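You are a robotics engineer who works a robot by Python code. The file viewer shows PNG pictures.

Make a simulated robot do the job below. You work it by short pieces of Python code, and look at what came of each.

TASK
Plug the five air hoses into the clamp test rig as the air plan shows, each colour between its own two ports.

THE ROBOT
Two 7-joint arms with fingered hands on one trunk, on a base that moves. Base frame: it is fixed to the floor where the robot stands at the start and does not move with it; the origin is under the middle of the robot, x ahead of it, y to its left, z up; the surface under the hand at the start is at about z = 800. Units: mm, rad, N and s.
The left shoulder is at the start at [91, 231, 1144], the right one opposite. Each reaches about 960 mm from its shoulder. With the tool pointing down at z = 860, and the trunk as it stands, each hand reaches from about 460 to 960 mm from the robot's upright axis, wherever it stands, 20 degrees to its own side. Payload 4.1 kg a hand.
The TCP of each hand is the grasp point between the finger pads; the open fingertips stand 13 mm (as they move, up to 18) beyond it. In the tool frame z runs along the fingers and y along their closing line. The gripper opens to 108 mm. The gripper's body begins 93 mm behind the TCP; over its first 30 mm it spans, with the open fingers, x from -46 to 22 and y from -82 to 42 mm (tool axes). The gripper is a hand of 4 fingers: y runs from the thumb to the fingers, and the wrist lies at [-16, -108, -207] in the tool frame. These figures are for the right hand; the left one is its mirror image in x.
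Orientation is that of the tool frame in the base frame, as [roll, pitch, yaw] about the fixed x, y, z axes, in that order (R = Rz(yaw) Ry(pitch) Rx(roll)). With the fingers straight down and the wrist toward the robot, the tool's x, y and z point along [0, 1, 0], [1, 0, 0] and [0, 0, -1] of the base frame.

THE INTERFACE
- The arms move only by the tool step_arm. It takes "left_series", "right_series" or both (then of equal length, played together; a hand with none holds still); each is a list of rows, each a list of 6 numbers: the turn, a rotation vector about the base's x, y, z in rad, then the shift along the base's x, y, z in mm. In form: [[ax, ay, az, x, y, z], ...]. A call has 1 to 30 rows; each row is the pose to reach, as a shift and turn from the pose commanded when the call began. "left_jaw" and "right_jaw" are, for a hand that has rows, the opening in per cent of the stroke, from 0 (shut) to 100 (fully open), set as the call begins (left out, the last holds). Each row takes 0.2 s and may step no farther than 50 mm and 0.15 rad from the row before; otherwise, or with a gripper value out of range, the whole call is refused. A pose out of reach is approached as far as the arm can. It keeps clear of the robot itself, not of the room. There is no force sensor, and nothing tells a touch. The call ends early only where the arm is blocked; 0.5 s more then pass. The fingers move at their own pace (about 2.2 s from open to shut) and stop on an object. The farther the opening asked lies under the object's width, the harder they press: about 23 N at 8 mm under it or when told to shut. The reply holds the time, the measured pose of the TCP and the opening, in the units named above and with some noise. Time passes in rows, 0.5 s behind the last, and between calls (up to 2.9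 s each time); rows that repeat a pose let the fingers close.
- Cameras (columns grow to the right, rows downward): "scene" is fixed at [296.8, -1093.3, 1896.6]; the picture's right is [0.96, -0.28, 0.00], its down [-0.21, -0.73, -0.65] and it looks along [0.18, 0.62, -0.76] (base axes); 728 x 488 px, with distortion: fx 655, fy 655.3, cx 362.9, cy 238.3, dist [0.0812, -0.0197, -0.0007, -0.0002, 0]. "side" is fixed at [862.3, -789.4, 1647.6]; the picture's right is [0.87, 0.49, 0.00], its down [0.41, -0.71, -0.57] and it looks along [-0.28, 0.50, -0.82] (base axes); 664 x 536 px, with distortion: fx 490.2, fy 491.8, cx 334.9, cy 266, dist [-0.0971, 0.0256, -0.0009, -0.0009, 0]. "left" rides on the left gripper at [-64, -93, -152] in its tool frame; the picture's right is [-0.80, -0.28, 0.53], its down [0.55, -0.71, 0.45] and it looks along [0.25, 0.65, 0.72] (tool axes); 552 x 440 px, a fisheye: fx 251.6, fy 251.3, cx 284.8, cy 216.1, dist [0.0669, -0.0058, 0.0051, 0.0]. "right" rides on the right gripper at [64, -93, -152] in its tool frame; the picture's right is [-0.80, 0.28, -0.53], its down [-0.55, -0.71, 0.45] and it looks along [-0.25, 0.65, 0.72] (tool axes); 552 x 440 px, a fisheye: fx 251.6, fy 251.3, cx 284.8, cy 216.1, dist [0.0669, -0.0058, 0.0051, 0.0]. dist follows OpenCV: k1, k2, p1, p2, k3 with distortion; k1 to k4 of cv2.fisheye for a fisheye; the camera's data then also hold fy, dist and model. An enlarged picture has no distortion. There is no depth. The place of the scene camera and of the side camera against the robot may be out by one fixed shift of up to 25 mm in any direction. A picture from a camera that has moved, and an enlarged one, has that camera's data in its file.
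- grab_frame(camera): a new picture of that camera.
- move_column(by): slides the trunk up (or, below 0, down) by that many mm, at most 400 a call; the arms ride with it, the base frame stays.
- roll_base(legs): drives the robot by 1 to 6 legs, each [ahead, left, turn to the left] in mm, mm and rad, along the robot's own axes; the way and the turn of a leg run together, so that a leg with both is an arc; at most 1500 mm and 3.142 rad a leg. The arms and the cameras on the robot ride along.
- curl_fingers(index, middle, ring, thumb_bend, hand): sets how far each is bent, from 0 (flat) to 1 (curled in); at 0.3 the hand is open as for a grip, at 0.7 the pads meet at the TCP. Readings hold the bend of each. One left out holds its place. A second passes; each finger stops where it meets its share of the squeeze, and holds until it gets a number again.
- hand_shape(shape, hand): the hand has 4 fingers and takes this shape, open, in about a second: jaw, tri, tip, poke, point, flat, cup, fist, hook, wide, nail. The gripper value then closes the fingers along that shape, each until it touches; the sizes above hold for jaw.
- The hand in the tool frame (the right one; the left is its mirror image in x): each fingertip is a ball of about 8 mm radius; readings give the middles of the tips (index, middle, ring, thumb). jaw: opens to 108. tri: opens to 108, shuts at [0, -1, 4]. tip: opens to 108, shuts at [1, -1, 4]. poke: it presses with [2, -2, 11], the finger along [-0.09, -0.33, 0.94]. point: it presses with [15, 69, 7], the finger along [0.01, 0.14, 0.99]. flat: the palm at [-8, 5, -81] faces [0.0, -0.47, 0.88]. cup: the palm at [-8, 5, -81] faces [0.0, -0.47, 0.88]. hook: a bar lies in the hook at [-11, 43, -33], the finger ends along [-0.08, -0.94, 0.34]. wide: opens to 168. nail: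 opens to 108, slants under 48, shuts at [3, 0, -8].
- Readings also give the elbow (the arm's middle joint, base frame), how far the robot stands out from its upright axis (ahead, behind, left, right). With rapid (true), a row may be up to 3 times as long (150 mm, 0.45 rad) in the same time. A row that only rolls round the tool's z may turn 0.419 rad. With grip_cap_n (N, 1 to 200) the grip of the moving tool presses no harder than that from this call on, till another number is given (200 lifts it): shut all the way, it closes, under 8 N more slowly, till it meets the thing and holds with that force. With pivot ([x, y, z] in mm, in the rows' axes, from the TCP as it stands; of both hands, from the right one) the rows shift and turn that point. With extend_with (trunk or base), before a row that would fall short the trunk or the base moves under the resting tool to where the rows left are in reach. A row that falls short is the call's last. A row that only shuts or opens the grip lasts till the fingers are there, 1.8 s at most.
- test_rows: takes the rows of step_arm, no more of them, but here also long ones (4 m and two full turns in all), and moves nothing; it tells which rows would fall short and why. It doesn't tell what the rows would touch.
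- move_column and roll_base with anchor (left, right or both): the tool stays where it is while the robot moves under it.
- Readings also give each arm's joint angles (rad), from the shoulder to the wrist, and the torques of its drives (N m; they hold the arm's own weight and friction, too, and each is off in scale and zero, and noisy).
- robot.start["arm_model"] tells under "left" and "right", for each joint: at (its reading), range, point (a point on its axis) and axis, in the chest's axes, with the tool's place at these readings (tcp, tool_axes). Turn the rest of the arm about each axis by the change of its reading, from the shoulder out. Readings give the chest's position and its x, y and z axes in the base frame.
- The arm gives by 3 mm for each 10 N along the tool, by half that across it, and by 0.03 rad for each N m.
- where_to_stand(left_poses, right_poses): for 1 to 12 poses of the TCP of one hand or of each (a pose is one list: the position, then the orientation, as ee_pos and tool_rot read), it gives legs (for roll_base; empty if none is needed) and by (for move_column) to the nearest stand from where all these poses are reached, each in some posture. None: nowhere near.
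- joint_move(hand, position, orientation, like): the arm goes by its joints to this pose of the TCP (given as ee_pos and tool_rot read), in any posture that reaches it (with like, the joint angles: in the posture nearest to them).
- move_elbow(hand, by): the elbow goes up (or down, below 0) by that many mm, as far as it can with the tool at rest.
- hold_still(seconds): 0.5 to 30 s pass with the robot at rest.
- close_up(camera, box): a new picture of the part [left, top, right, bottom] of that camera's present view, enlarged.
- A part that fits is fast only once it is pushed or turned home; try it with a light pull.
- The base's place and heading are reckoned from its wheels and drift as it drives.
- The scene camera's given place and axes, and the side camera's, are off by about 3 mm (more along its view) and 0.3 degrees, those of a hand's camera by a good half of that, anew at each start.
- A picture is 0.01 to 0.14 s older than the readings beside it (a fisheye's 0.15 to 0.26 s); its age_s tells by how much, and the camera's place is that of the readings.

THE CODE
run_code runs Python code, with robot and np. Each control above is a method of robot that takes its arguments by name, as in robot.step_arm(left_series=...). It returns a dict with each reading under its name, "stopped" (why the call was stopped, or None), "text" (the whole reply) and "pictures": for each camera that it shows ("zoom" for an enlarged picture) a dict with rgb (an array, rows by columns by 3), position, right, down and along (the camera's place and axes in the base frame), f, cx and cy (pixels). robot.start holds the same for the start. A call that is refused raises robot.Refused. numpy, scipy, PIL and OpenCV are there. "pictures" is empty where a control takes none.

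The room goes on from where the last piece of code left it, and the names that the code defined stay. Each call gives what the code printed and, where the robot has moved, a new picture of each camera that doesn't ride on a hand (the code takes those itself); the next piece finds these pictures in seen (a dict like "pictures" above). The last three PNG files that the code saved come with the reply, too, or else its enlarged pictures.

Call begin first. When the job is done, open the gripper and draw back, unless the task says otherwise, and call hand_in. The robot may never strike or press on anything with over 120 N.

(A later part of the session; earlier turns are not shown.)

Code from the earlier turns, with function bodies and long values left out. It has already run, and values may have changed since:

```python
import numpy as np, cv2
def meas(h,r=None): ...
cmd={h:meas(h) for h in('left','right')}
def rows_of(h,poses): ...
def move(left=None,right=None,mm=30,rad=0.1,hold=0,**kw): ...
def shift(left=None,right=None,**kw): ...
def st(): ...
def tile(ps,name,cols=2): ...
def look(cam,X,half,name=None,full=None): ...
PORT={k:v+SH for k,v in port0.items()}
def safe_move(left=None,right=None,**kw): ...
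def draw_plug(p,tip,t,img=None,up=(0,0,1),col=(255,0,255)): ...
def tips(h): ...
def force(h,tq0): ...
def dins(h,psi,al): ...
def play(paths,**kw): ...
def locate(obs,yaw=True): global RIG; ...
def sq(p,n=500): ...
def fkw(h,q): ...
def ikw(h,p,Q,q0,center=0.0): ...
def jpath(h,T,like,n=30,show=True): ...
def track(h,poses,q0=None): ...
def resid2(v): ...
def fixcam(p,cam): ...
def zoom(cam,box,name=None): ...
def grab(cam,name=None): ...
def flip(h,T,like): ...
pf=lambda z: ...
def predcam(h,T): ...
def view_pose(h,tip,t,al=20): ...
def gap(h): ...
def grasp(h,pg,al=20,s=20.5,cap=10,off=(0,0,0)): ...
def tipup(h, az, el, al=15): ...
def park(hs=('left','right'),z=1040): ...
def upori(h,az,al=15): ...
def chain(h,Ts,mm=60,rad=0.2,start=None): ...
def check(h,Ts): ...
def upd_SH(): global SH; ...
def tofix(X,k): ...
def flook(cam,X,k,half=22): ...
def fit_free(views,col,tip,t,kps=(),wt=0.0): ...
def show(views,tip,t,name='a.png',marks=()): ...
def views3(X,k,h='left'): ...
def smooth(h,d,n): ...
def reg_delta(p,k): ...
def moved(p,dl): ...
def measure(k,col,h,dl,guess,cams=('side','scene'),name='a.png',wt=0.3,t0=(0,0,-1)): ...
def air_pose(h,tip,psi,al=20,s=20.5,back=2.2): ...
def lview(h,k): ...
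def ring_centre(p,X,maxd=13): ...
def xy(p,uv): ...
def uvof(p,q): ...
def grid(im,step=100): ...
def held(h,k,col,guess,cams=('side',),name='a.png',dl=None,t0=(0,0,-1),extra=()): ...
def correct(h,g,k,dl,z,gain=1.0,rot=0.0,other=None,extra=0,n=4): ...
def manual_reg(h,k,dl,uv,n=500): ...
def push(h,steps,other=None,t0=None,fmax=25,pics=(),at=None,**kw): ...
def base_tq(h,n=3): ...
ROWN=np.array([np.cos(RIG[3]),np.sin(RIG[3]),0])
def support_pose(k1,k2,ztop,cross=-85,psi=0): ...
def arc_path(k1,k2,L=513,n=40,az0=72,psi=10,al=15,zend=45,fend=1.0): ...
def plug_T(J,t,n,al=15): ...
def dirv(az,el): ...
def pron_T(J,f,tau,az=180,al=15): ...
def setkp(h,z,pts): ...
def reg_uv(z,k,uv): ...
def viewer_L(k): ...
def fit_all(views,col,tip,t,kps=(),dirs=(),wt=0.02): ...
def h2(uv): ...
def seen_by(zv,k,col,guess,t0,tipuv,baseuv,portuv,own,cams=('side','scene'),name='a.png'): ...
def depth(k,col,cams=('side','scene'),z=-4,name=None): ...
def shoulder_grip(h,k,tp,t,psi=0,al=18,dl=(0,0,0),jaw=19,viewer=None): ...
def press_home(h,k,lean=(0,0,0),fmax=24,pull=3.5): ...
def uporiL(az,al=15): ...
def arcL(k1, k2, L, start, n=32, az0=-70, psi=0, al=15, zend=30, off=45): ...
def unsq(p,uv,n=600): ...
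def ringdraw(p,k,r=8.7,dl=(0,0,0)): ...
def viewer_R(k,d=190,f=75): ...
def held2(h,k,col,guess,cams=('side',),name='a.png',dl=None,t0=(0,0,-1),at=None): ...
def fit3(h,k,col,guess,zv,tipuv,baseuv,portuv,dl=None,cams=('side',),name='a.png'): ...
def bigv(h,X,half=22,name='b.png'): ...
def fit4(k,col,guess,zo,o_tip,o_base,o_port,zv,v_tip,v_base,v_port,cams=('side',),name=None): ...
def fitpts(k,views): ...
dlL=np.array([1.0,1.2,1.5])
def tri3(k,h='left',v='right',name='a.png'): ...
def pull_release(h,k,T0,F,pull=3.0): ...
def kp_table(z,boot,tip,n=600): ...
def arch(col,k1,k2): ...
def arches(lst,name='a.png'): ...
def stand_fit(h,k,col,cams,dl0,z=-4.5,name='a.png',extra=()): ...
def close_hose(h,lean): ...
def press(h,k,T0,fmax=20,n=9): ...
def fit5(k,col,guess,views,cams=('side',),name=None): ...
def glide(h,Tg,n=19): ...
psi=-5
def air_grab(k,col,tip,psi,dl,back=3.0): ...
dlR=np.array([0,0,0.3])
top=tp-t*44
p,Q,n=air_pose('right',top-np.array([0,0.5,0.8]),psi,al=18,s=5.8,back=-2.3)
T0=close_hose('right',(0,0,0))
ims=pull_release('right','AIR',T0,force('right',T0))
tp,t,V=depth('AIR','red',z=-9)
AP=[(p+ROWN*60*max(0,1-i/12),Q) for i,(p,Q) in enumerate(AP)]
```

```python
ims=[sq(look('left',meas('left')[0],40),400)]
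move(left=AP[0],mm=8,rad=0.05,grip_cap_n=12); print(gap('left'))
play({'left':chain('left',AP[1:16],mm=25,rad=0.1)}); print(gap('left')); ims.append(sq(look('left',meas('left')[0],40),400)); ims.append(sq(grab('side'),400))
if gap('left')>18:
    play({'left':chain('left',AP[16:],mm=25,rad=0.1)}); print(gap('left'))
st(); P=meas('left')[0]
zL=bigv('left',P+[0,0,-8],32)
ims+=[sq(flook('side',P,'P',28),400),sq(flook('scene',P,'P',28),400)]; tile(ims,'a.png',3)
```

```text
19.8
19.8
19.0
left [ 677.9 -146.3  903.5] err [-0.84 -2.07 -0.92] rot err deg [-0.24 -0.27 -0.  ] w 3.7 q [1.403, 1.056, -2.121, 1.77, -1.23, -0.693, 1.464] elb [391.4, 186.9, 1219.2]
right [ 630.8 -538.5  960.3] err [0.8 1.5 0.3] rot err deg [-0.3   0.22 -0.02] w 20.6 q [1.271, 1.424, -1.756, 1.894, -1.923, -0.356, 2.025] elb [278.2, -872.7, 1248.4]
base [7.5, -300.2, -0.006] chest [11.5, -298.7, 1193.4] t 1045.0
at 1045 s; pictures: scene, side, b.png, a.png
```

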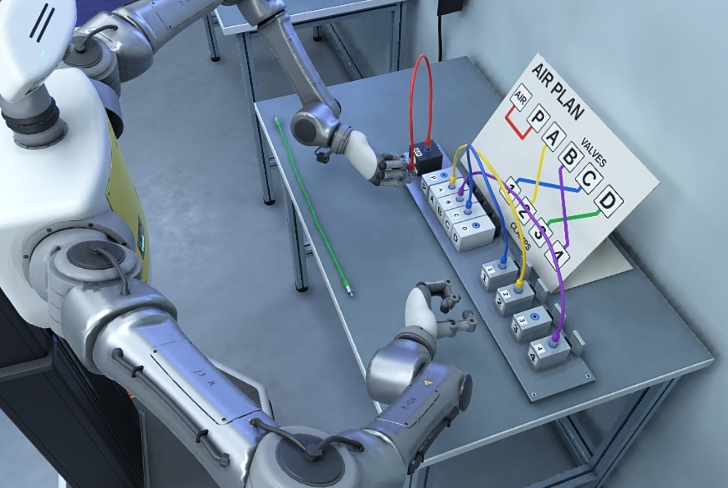

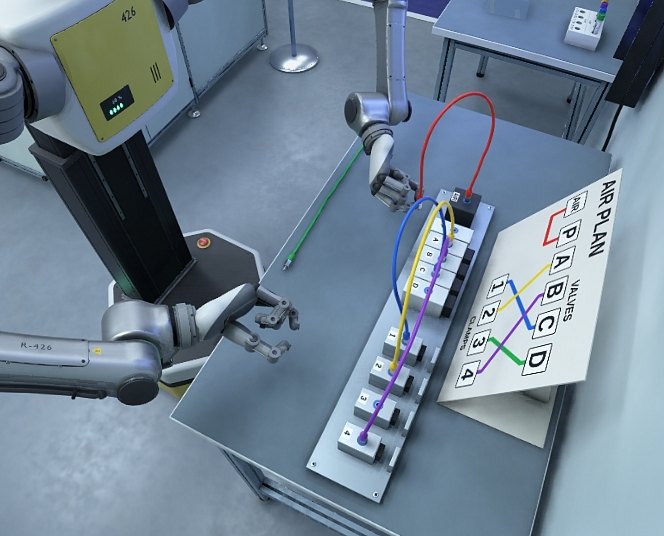

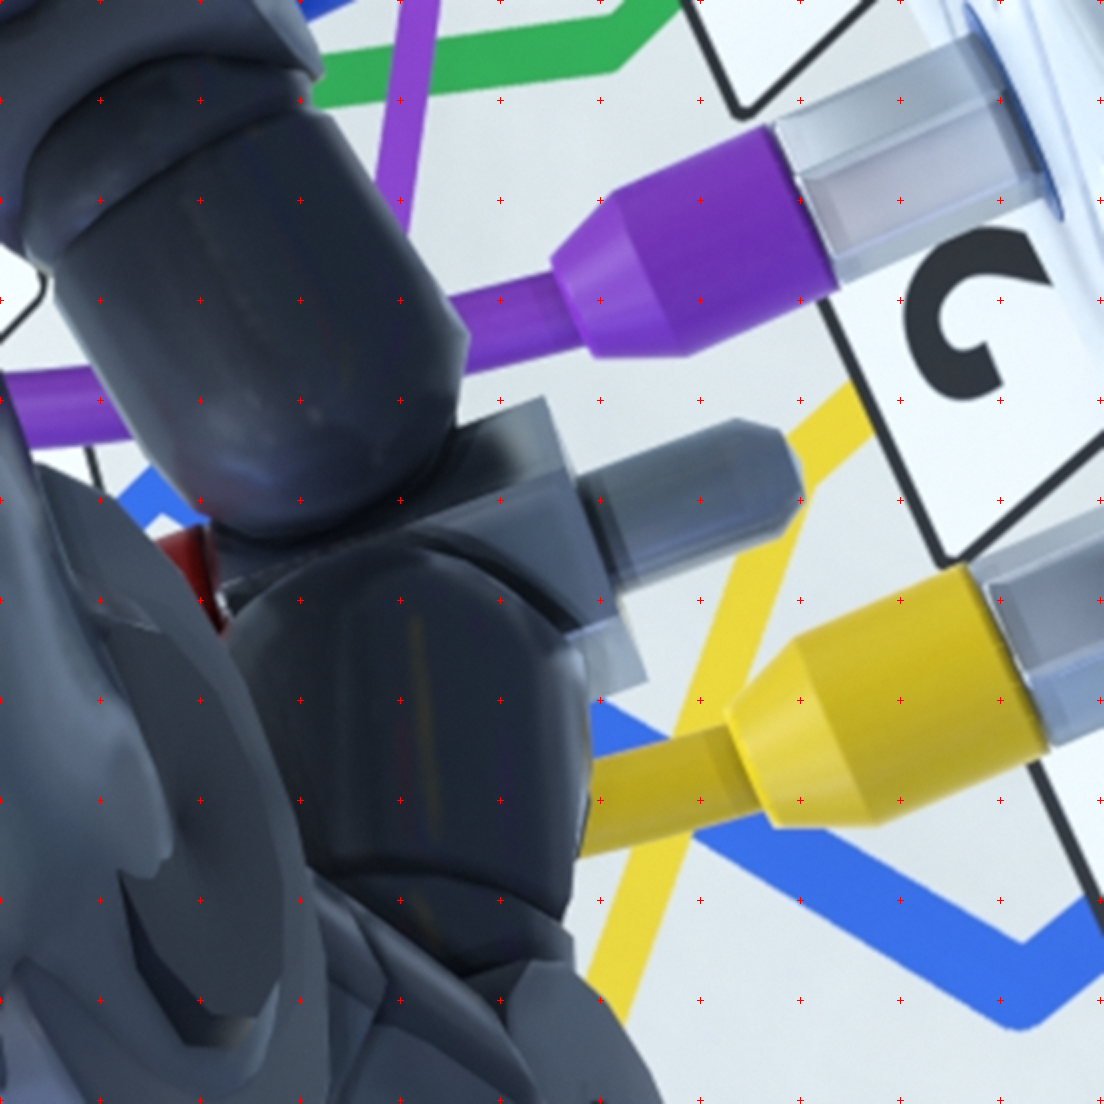

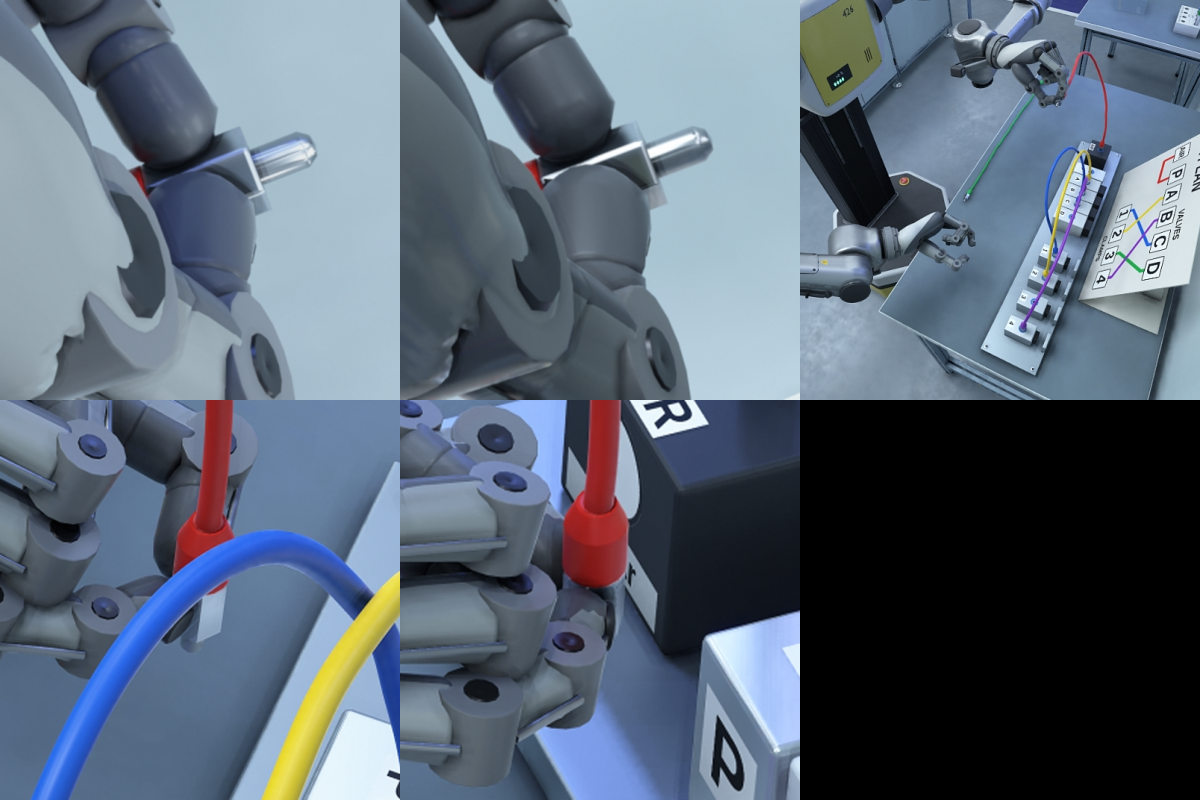

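```python
setkp('left',zL,[((793,466),0.3),((596,538),10),((260,662),26)])
g,dl=held2('left','P','red',P+[-2,0,-19],cams=('side','scene'),dl=dlL,at=P+[0,0,-8],name=None)
e=correct('left',g,'P',dl,16,rot=0.8,n=12); print(gap('left'))
Tv=viewer_R('P',d=205,f=90); Tv=(Tv[0]+[0,0,-6],Tv[1]); safe_move(right=Tv,mm=25,hold=1)
zo=bigv('left',PORT['P']+[0,0,10],32,'c.png'); zv=bigv('right',PORT['P']+[0,0,12],22)
g,dl=held2('left','P','red',e,cams=('side','scene'))
```

```text
offset [-81.33  -5.04  22.57] tilt [1.39 2.28] res 0.22
19.0
reg [0.76 0.82 2.28] 17.3 offset [ 0.34 -1.07 15.28] tilt [ 0.43 -0.83] res 0.21
at 1051 s; pictures: scene, side, c.png, b.png, a.png
```

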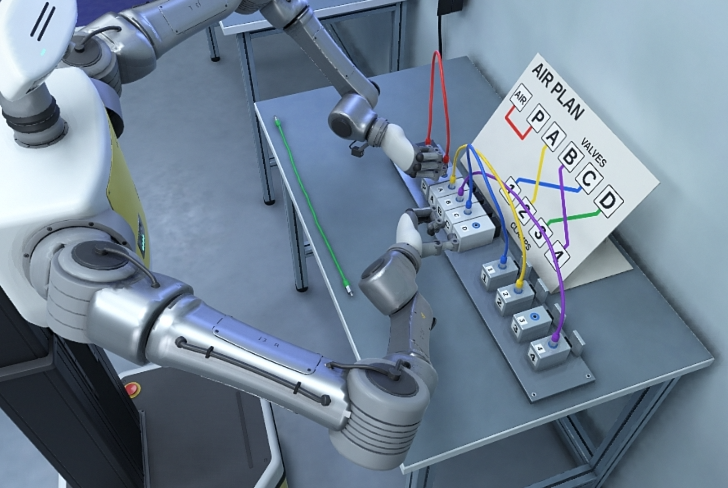

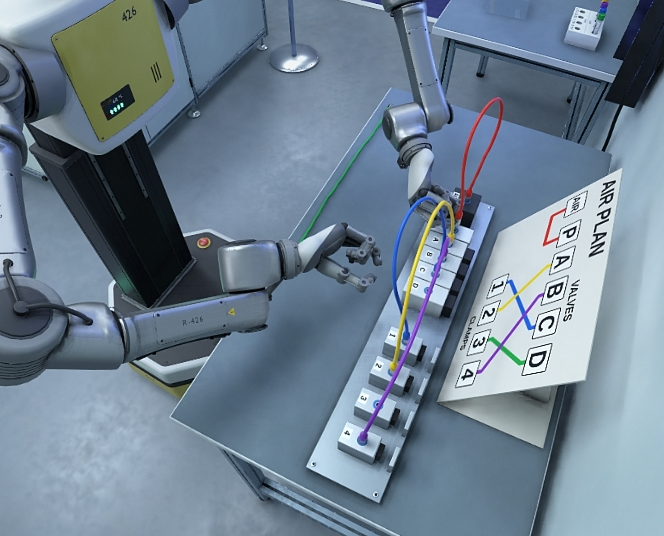

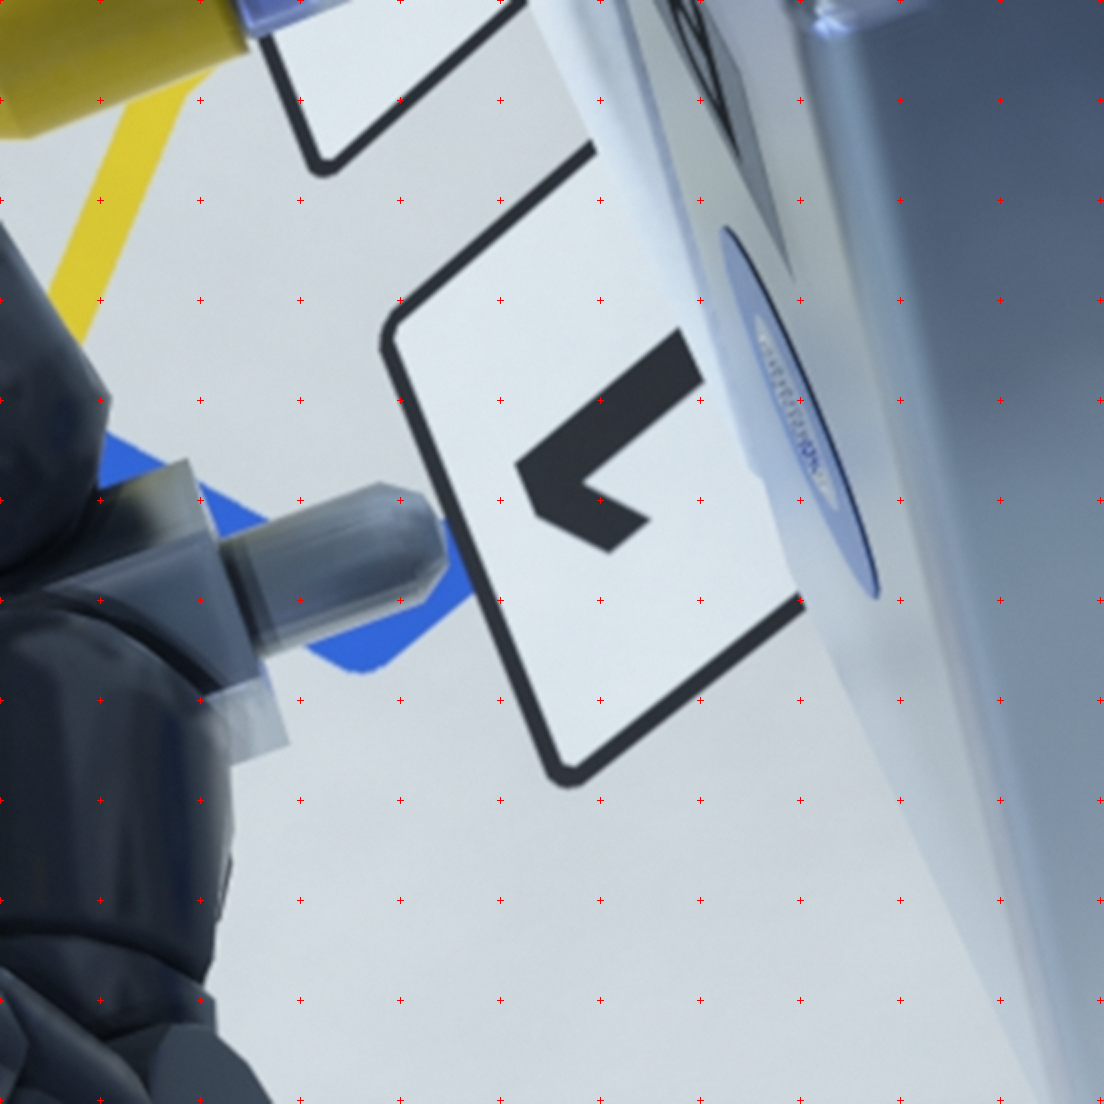

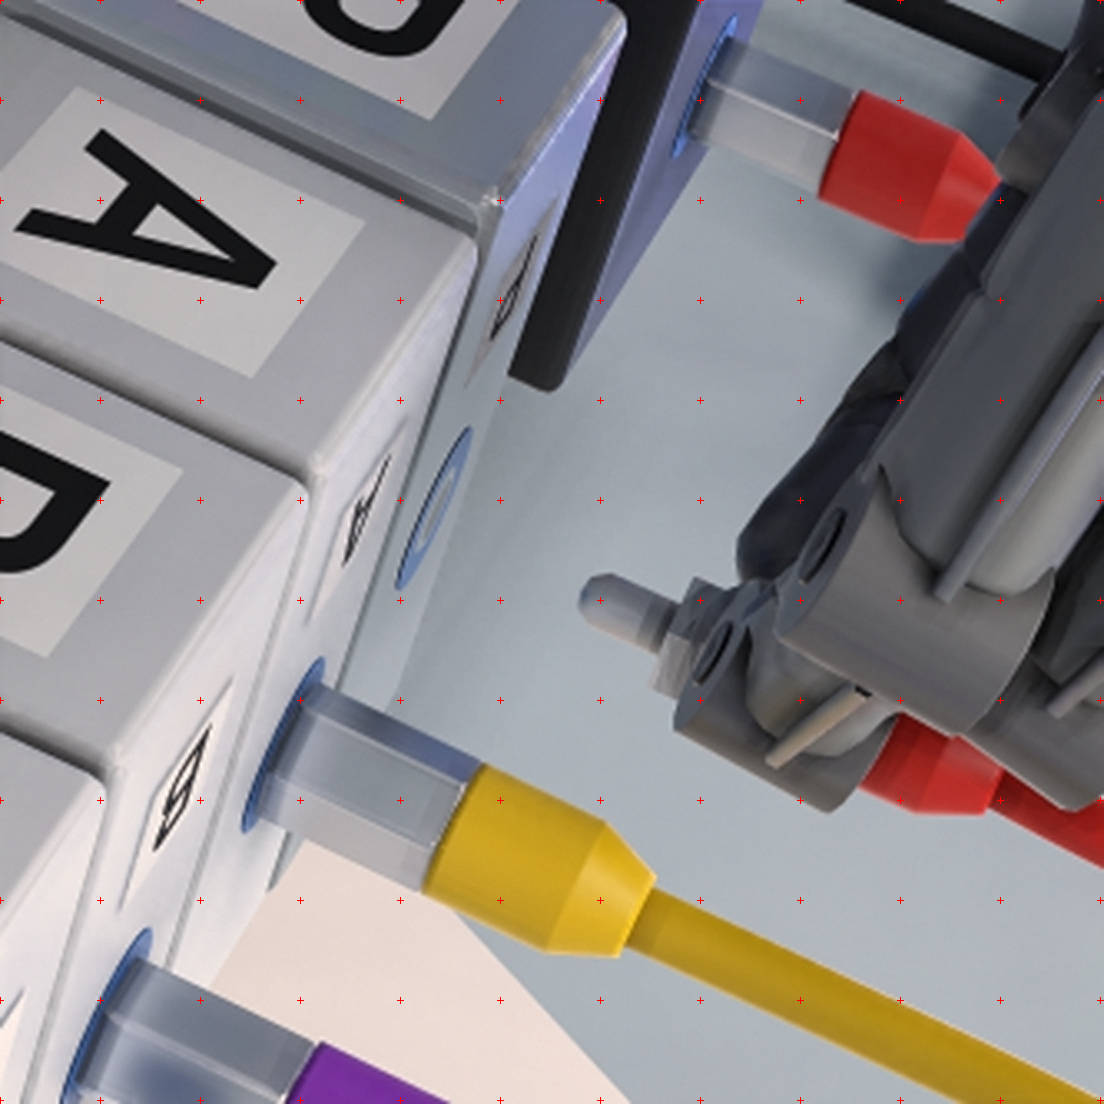

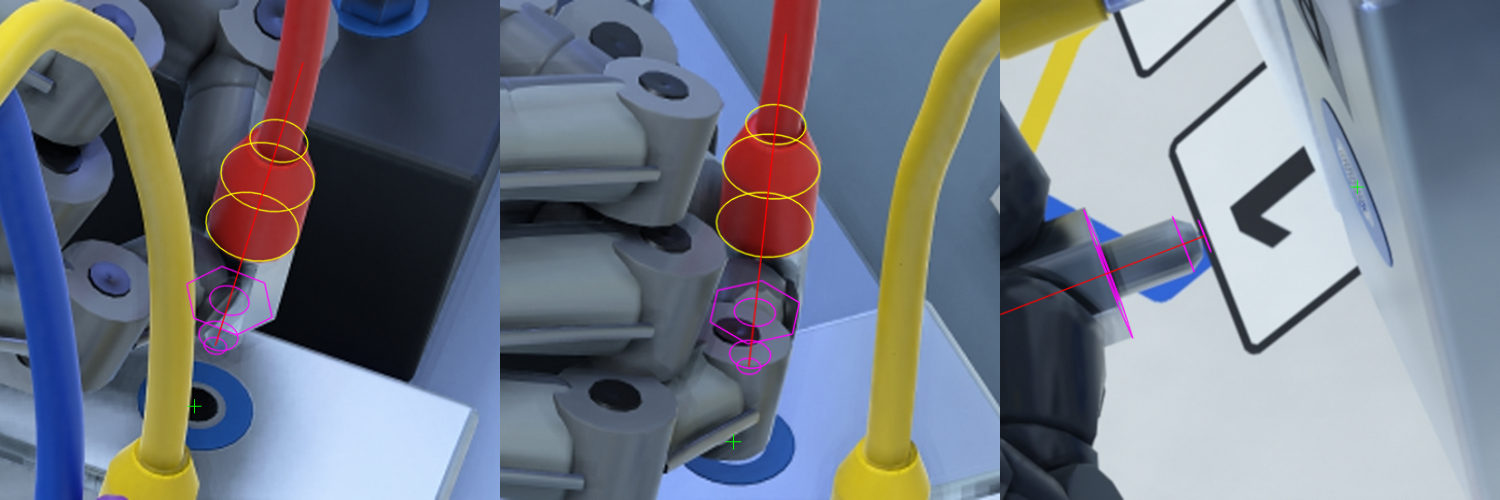

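```python
g,dl=fit5('P','red',g[0],[(zo,(800,413),[((437,531),0.3),((239,602),10)]),(zv,(433,508),[((582,595),0.3),((672,634),10)])],cams=('side','scene'))
e=correct('left',g,'P',dl,5,rot=0.9,n=5)
zo=bigv('left',PORT['P']+[0,0,10],32,'c.png'); zv=bigv('right',PORT['P']+[0,0,12],22)
```

```text
reg [array([0.74, 0.71, 2.65]), array([-0.36,  0.28,  0.26])] offset [ 0.9  -1.39 15.5 ] tilt [ 1.39 -0.7 ] res 0.2
at 1053 s; pictures: scene, side, c.png, b.png
```

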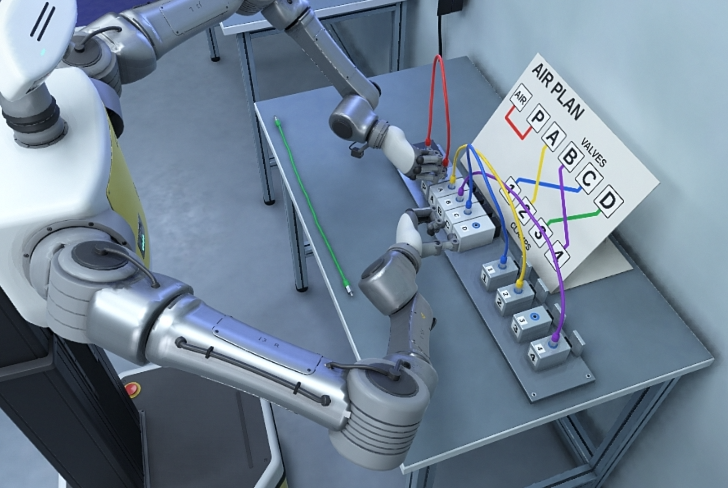

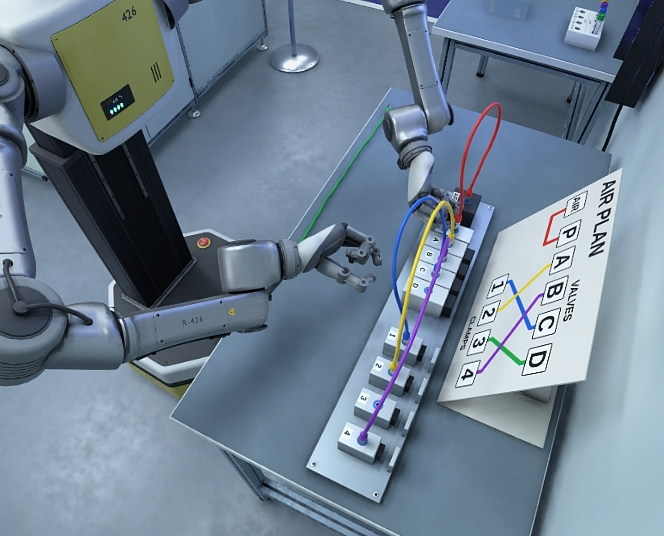

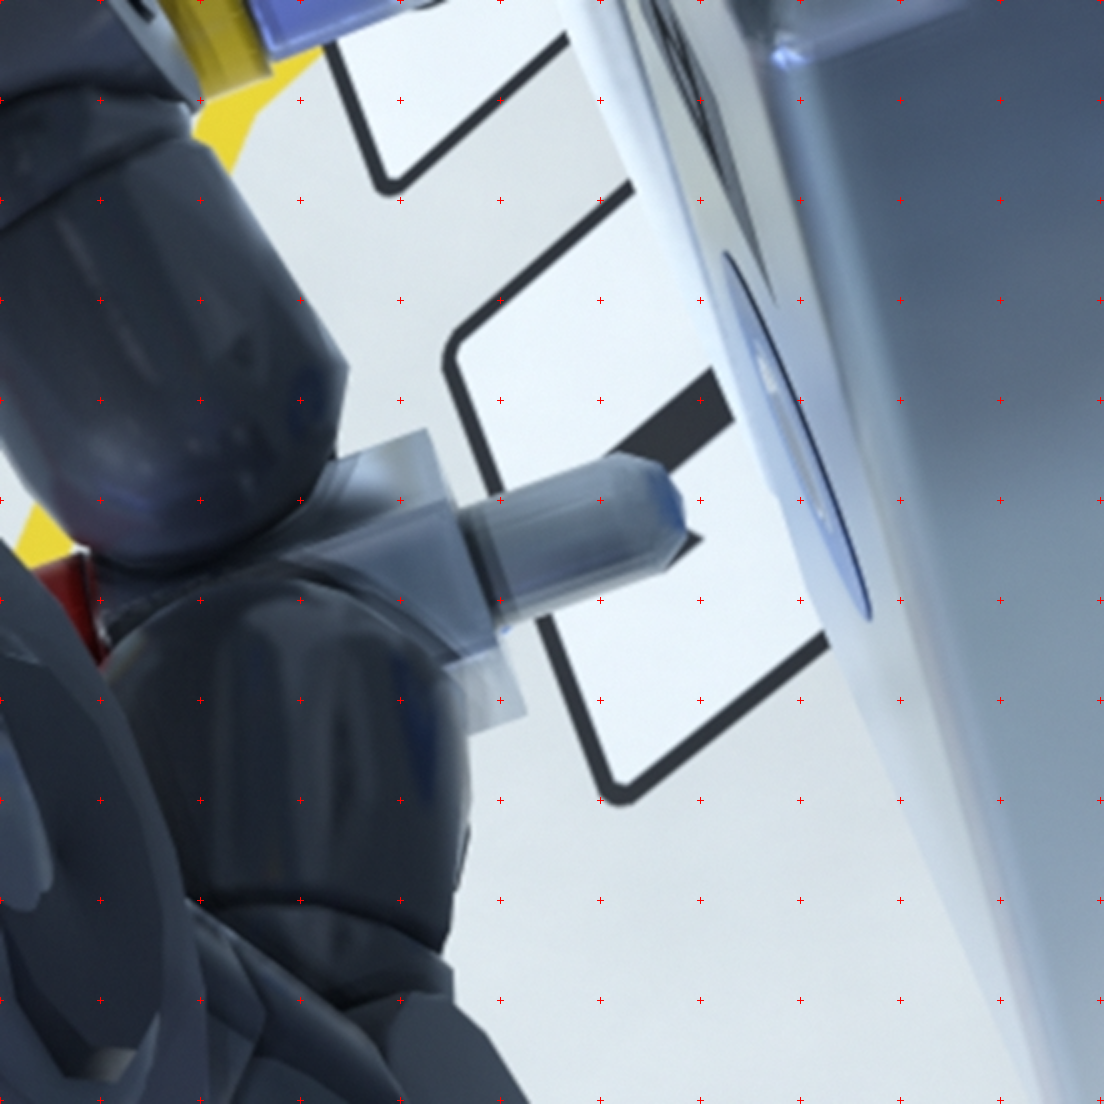

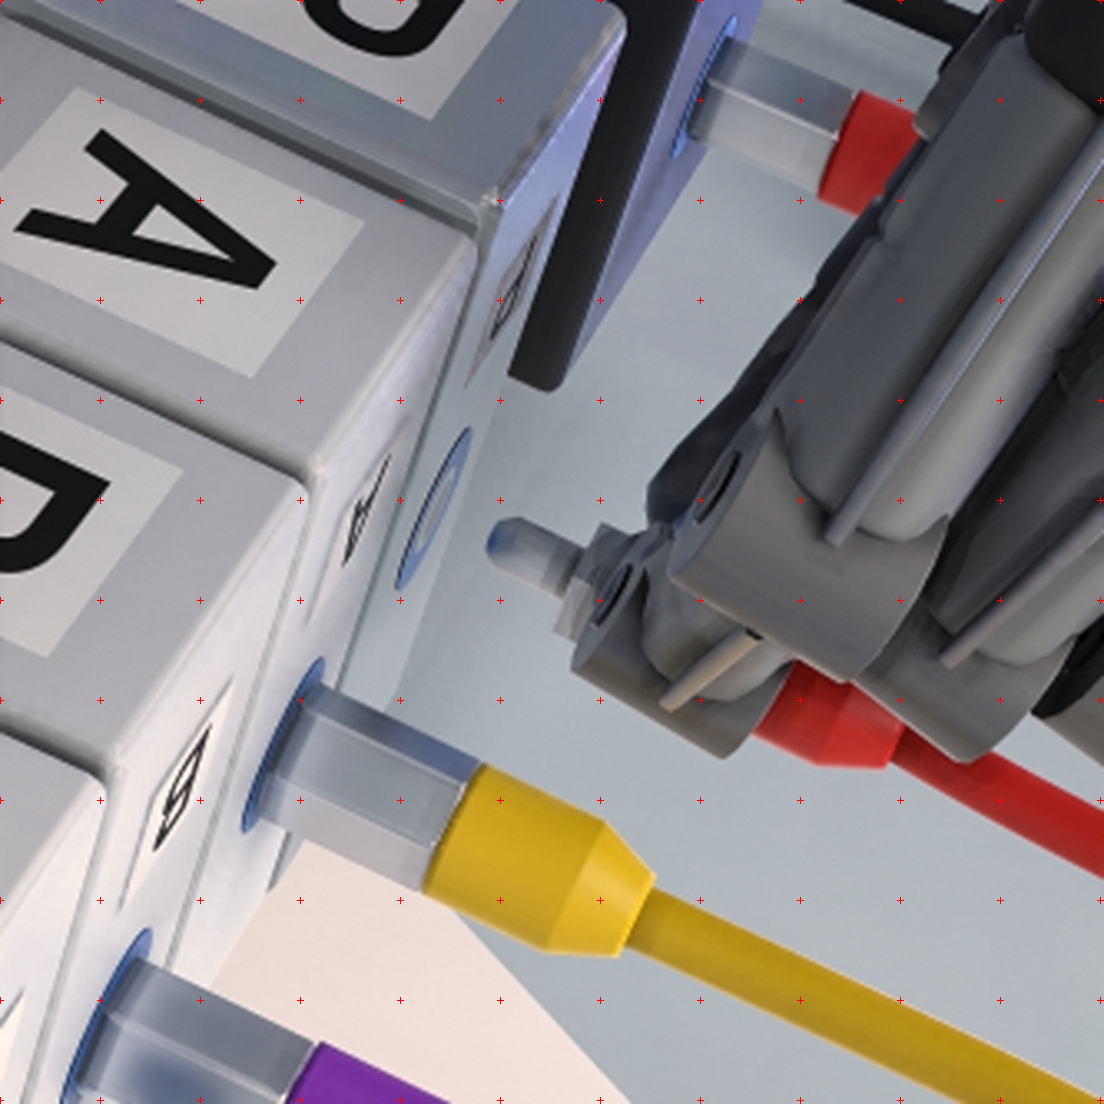

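```python
g,dl=fit5('P','red',e,[(zo,(798,435),[((676,500),0.3),((477,571),10)]),(zv,(433,508),[((490,538),0.3),((578,580),10)])],cams=('side','scene'))
e=correct('left',g,'P',dl,3.0,gain=0.9,rot=0.5,n=3)
T0=base_tq('left',3)
ims=push('left',[2.5,2,2,1.5,1.5,1.5,1.5],t0=T0,fmax=7.0,pics=(0,2,4,5,6),at=PORT['P']+[0,0,8])
ims.append(sq(look('right',PORT['P']+[0,0,8],22)))
tile(ims,'a.png',3)
tp,t,V=depth('P','red'); print(gap('left'))
```

```text
reg [array([0.19, 0.02, 2.41]), array([-0.27,  0.21,  0.18])] offset [0.76 0.48 5.33] tilt [0.59 0.66] res 0.22
2.5 F [ 0.8 -0.1 -0.5] lag [-0.8 -0.4 -1.7] tips [-2.4, 8.8, -8.1] [-2.2, -11.0, -9.1]
4.5 F [ 1.3 -1.3 -0.1] lag [ 0.3  0.7 -0.2] tips [-2.2, 8.5, -6.5] [-2.2, -11.0, -9.1]
6.5 F [ 0.7 -0.4  2.6] lag [-0.1 -1.7  0.9] tips [-2.2, 8.5, -6.5] [-2.2, -11.0, -9.1]
8.0 F [ 0.6 -1.1  3.8] lag [-0.3 -1.   0.8] tips [-3.1, 8.3, -8.0] [-1.9, -9.4, -9.3]
9.5 F [ 1.6 -1.9  4.6] lag [-0.6 -0.9  2. ] tips [-3.1, 8.3, -8.0] [-1.9, -9.4, -9.3]
11.0 F [ 0.8 -1.3  6.3] lag [-0.1  0.5  2.3] tips [-3.1, 8.3, -8.0] [-1.9, -9.4, -9.3]
12.5 F [ 1.1 -1.6  7. ] lag [ 0.5 -0.2  2.9] tips [-3.1, 8.3, -8.0] [-1.9, -9.4, -9.3]
tip z -5.3 tilt [ 4.1 -1.8] res 0.34
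17.700000000000003
at 1062 s; pictures: scene, side, a.png
```

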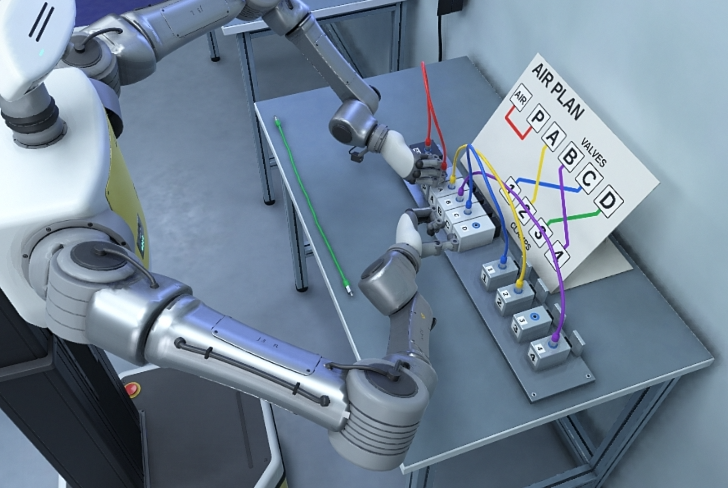

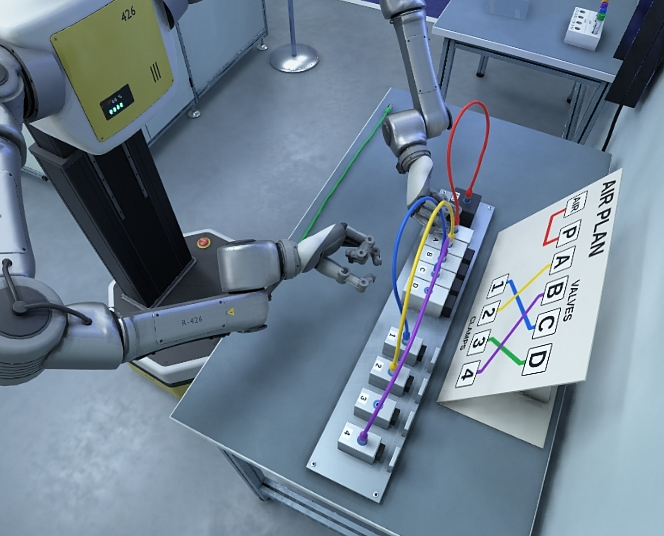

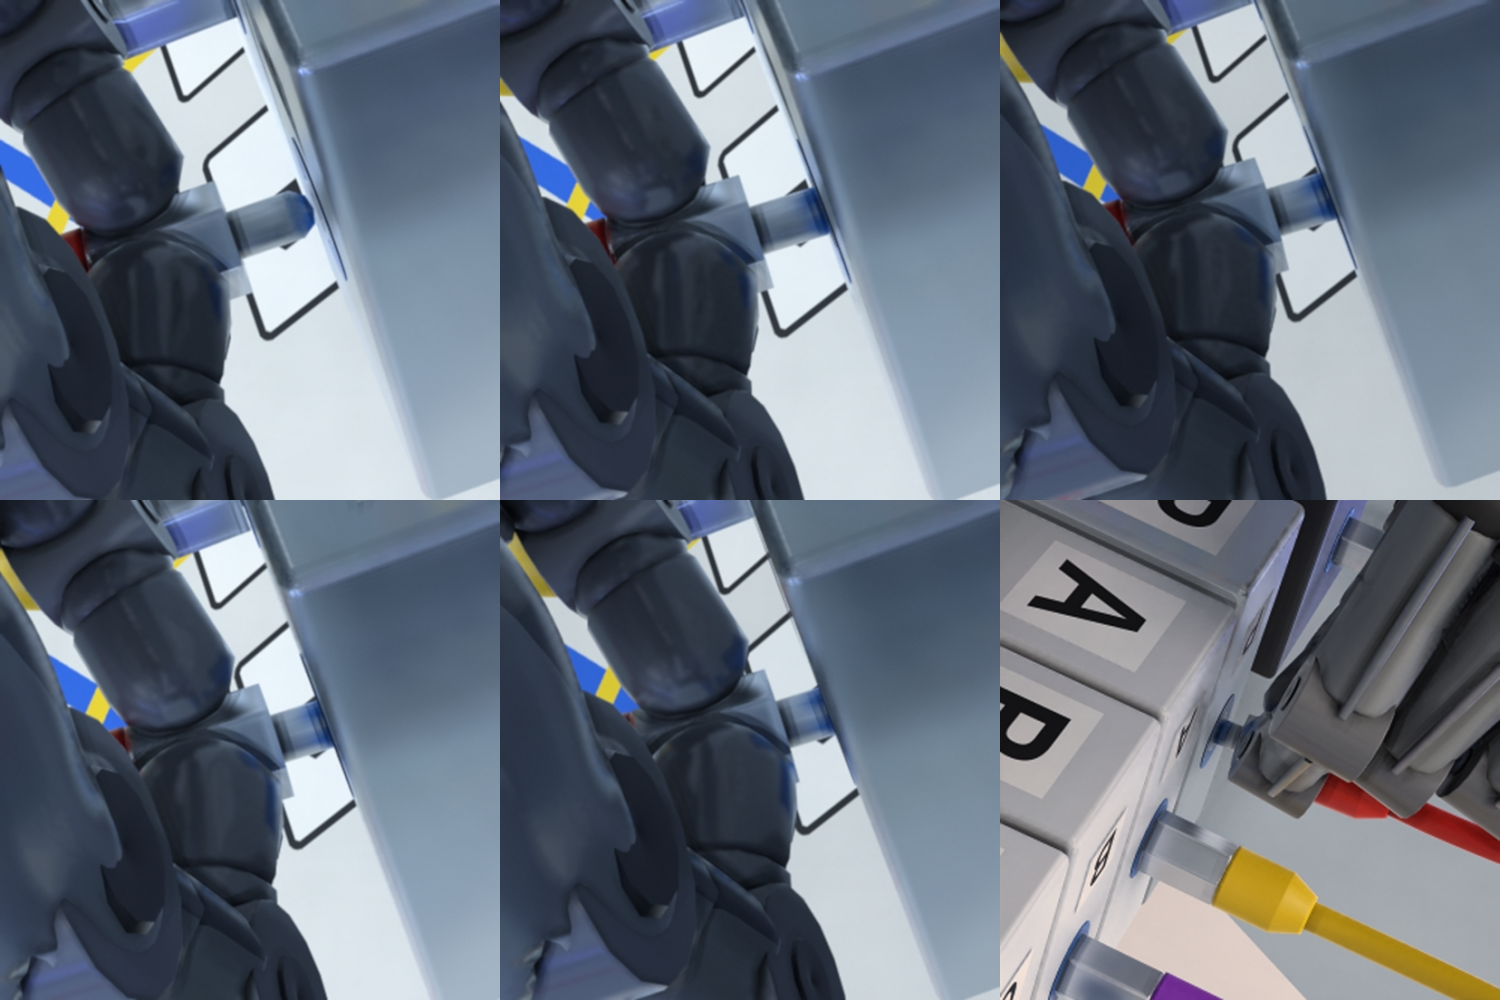

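```python
shift(left=[1.2,-0.5,-0.3]); print(force('left',T0))
shift(left=[0,0,3.2]); print(force('left',T0))
shift(left=[0,0,0],left_jaw=16,hold=2)
tp,t,V=depth('P','red',z=-4.8); top=tp-t*44
p,Q,n=air_pose('left',top-np.array([0.5,0.2,2.0]),7,al=18,s=5.8,back=-2.3)
move(left=(cmd['left'][0]+[0,0,p[2]-cmd['left'][0][2]],cmd['left'][1]),mm=8); move(left=(p,Q),mm=3,rad=0.04,hold=1)
zv=bigv('right',PORT['P']+[0,0,20],22)
zo=bigv('left',PORT['P']+[0,0,22],38,'c.png')
tpo,c,dl=stand_fit('left','P','red',('side','scene'),dlL); st()
```

```text
[-0.05 -1.24  6.9 ]
[ 1.37 -2.79 -2.21]
tip z -4.0 tilt [0.4 5.1] res 0.47
reg (array([-0.13, -0.69,  1.6 ]), np.float64(13.061783822902711))
tip z -4.3 top [-0.7 -3.3 39.5] pinch [ 1.9 -5.2 46.3] res 3.74
left [ 769.  -143.6  906.9] err [ 0.31 -0.29  0.86] rot err deg [-0.26 -0.07 -0.2 ] w 17.3 q [1.442, 0.946, -2.068, 1.459, -1.426, -0.55, 1.822] elb [421.3, 146.9, 1220.6]
right [ 681.7 -347.9  930.7] err [0.33 0.48 1.5 ] rot err deg [-0.35 -0.12  0.1 ] w 20.6 q [1.189, 0.935, -1.71, 1.773, -1.038, -0.473, 1.056] elb [394.5, -766.8, 1147.9]
base [7.5, -300.2, -0.006] chest [11.8, -298.2, 1194.9] t 1067.3
at 1067 s; pictures: scene, side, b.png, c.png, a.png
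```

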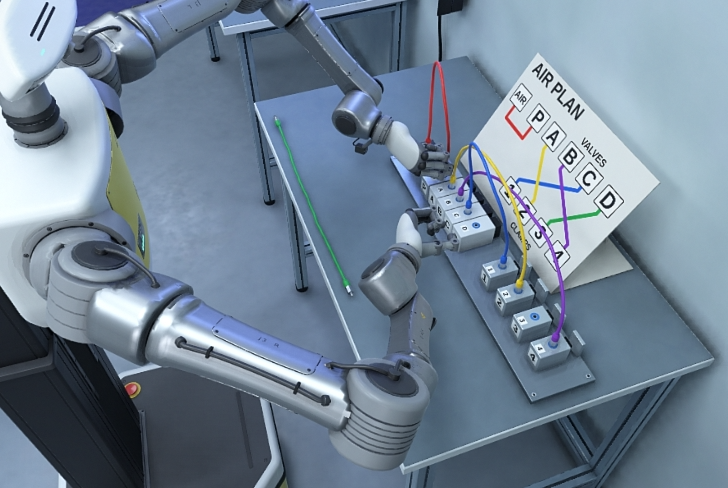

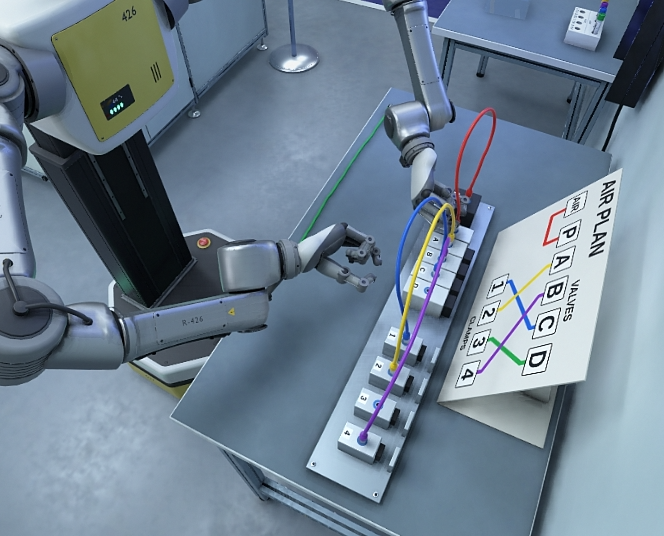

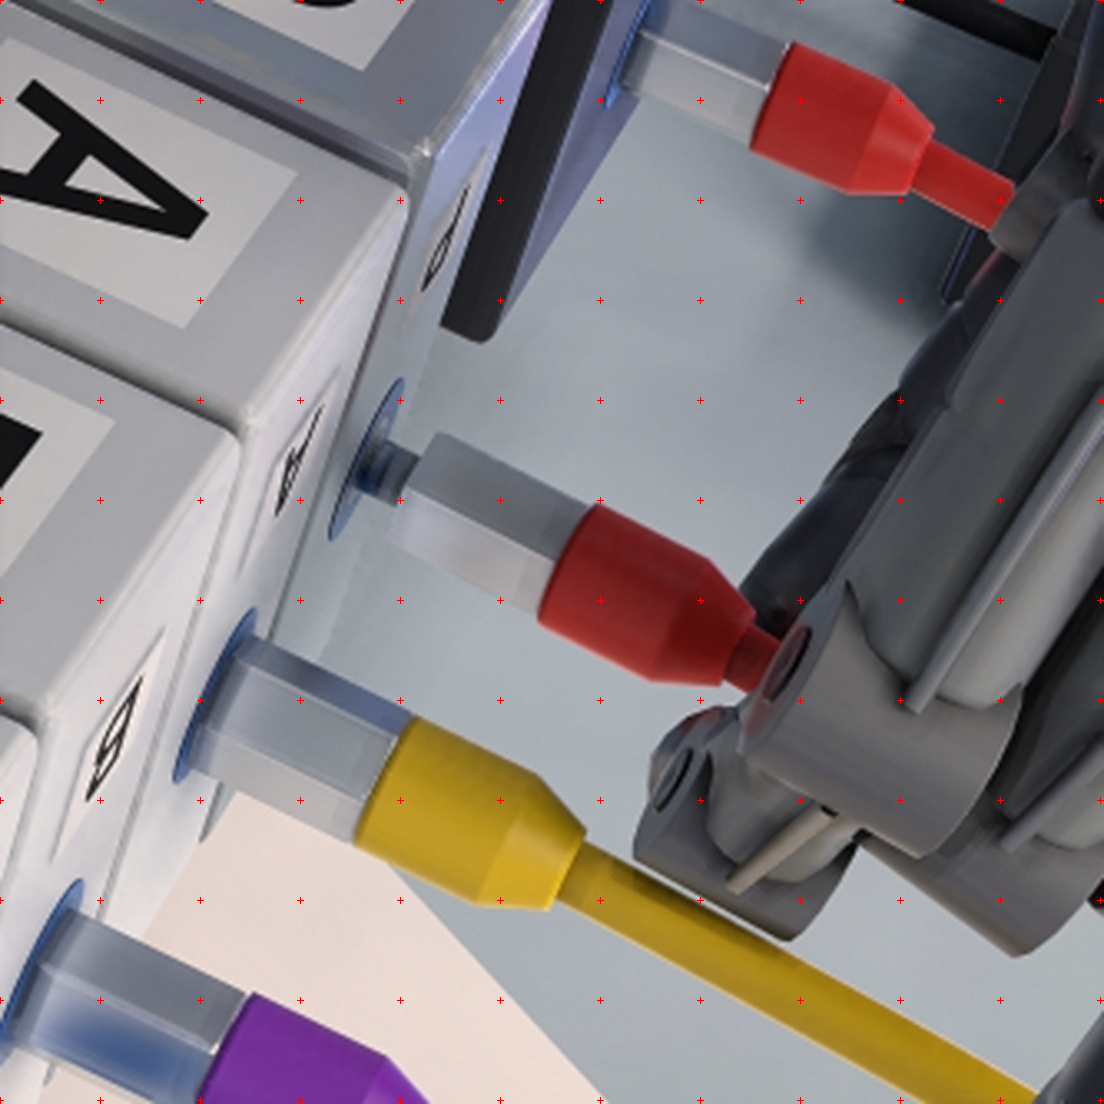

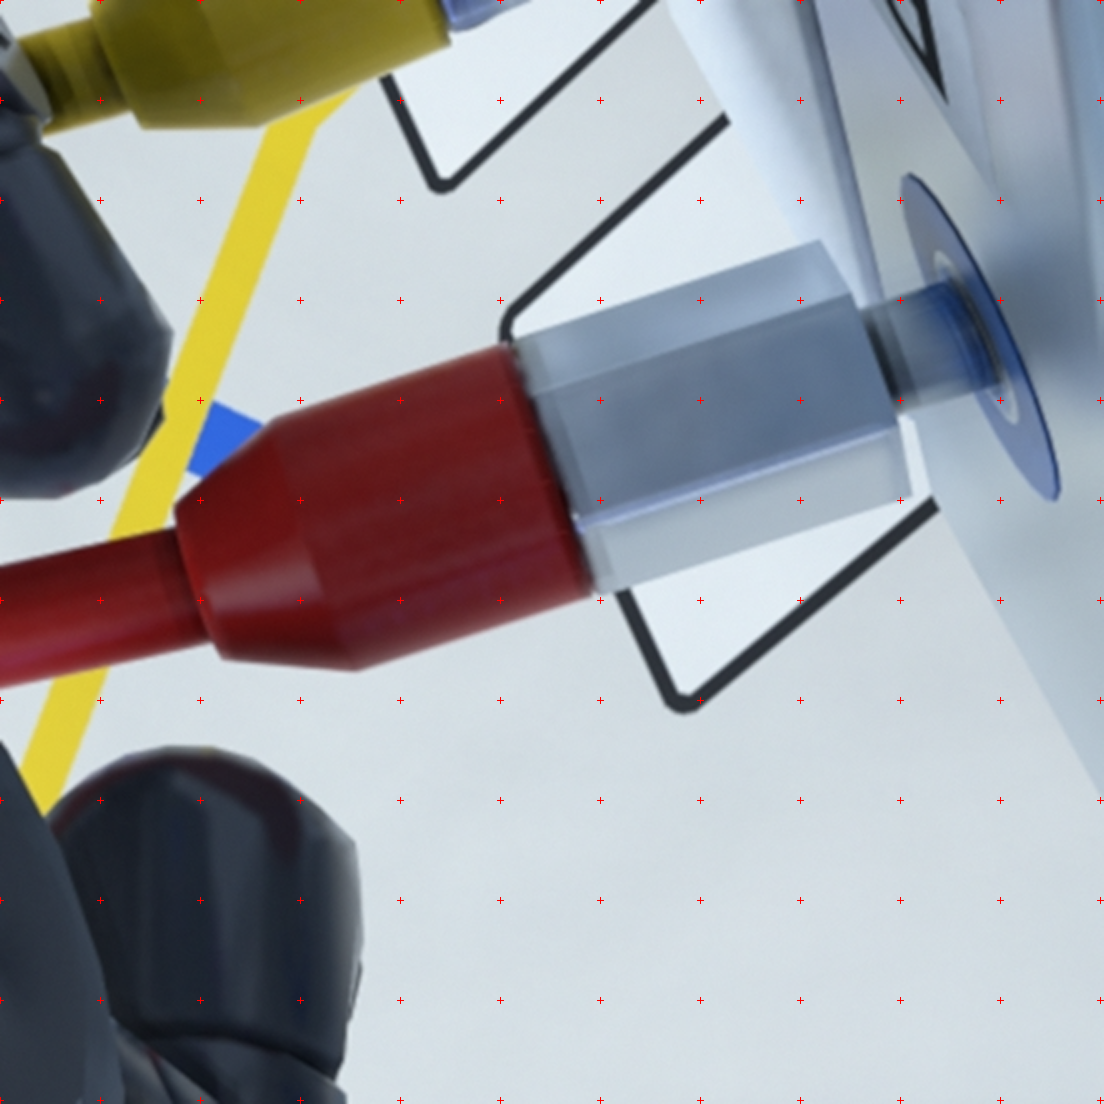

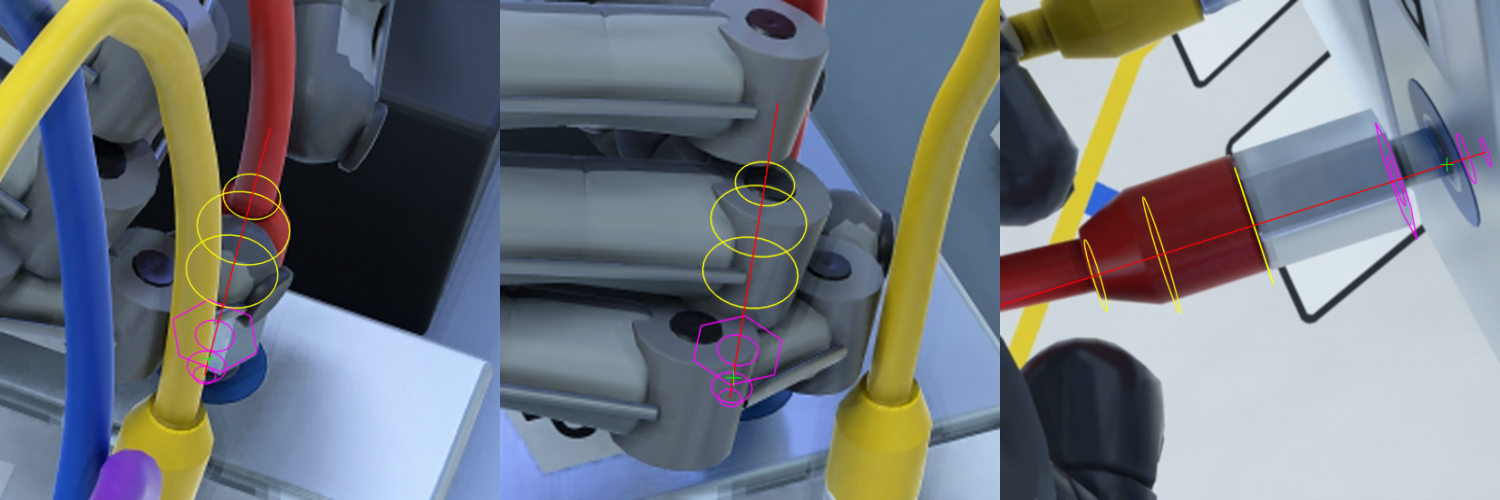

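```python
tp,t=fitpts('P',[(zv,(367,459),[((412,488),10),((569,562),26),((739,649),44)]),(zo,(982,336),[((867,367),10),((549,469),26),((199,584),44)])])
top=tp-t*44-PORT['P']
P,Qm=meas('left'); dl=reg_uv(zo,'P',(982,336)); c=P+dl+Qm@tips('left')[[0,3]].mean(0)-PORT['P']
d=top+n*2.3+[0,0,5.8]-c; print(dl,c,d)
shift(left=d,mm=2,hold=1)
T0=close_hose('left',(-top[0]*0.9,-top[1]*0.9,0))
ims,F=press('left','P',T0); ims.append(sq(look('right',PORT['P']+[0,0,20],22),400)); tile(ims,'a.png',3)
```

```text
tip [ 0.27 -0.31 -4.31] tilt [1.24 3.95] rms 0.19 top [-0.68 -3.35 39.57]
[0.58 0.35 1.92] [ 2.65 -4.19 46.59] [-1.03  0.72 -1.22]
closed 18.7 [-0.5 -0.2  1.4]
0 [-0.5  0.1  6.2] 17.8
1 [0.1 0.1 8.6] 17.8
2 [-1.3 -1.3 11. ] 17.8
3 [ 0.5 -0.3 13.3] 17.8
4 [ 0.7 -0.6  9.6] 17.8
5 [ 2.  -0.2 13.1] 17.8
6 [ 1.6  0.9 15.9] 17.8
7 [ 2.6  0.3 18.8] 17.8
8 [ 3.2  1.2 23.3] 17.8
at 1080 s; pictures: scene, side, a.png
```

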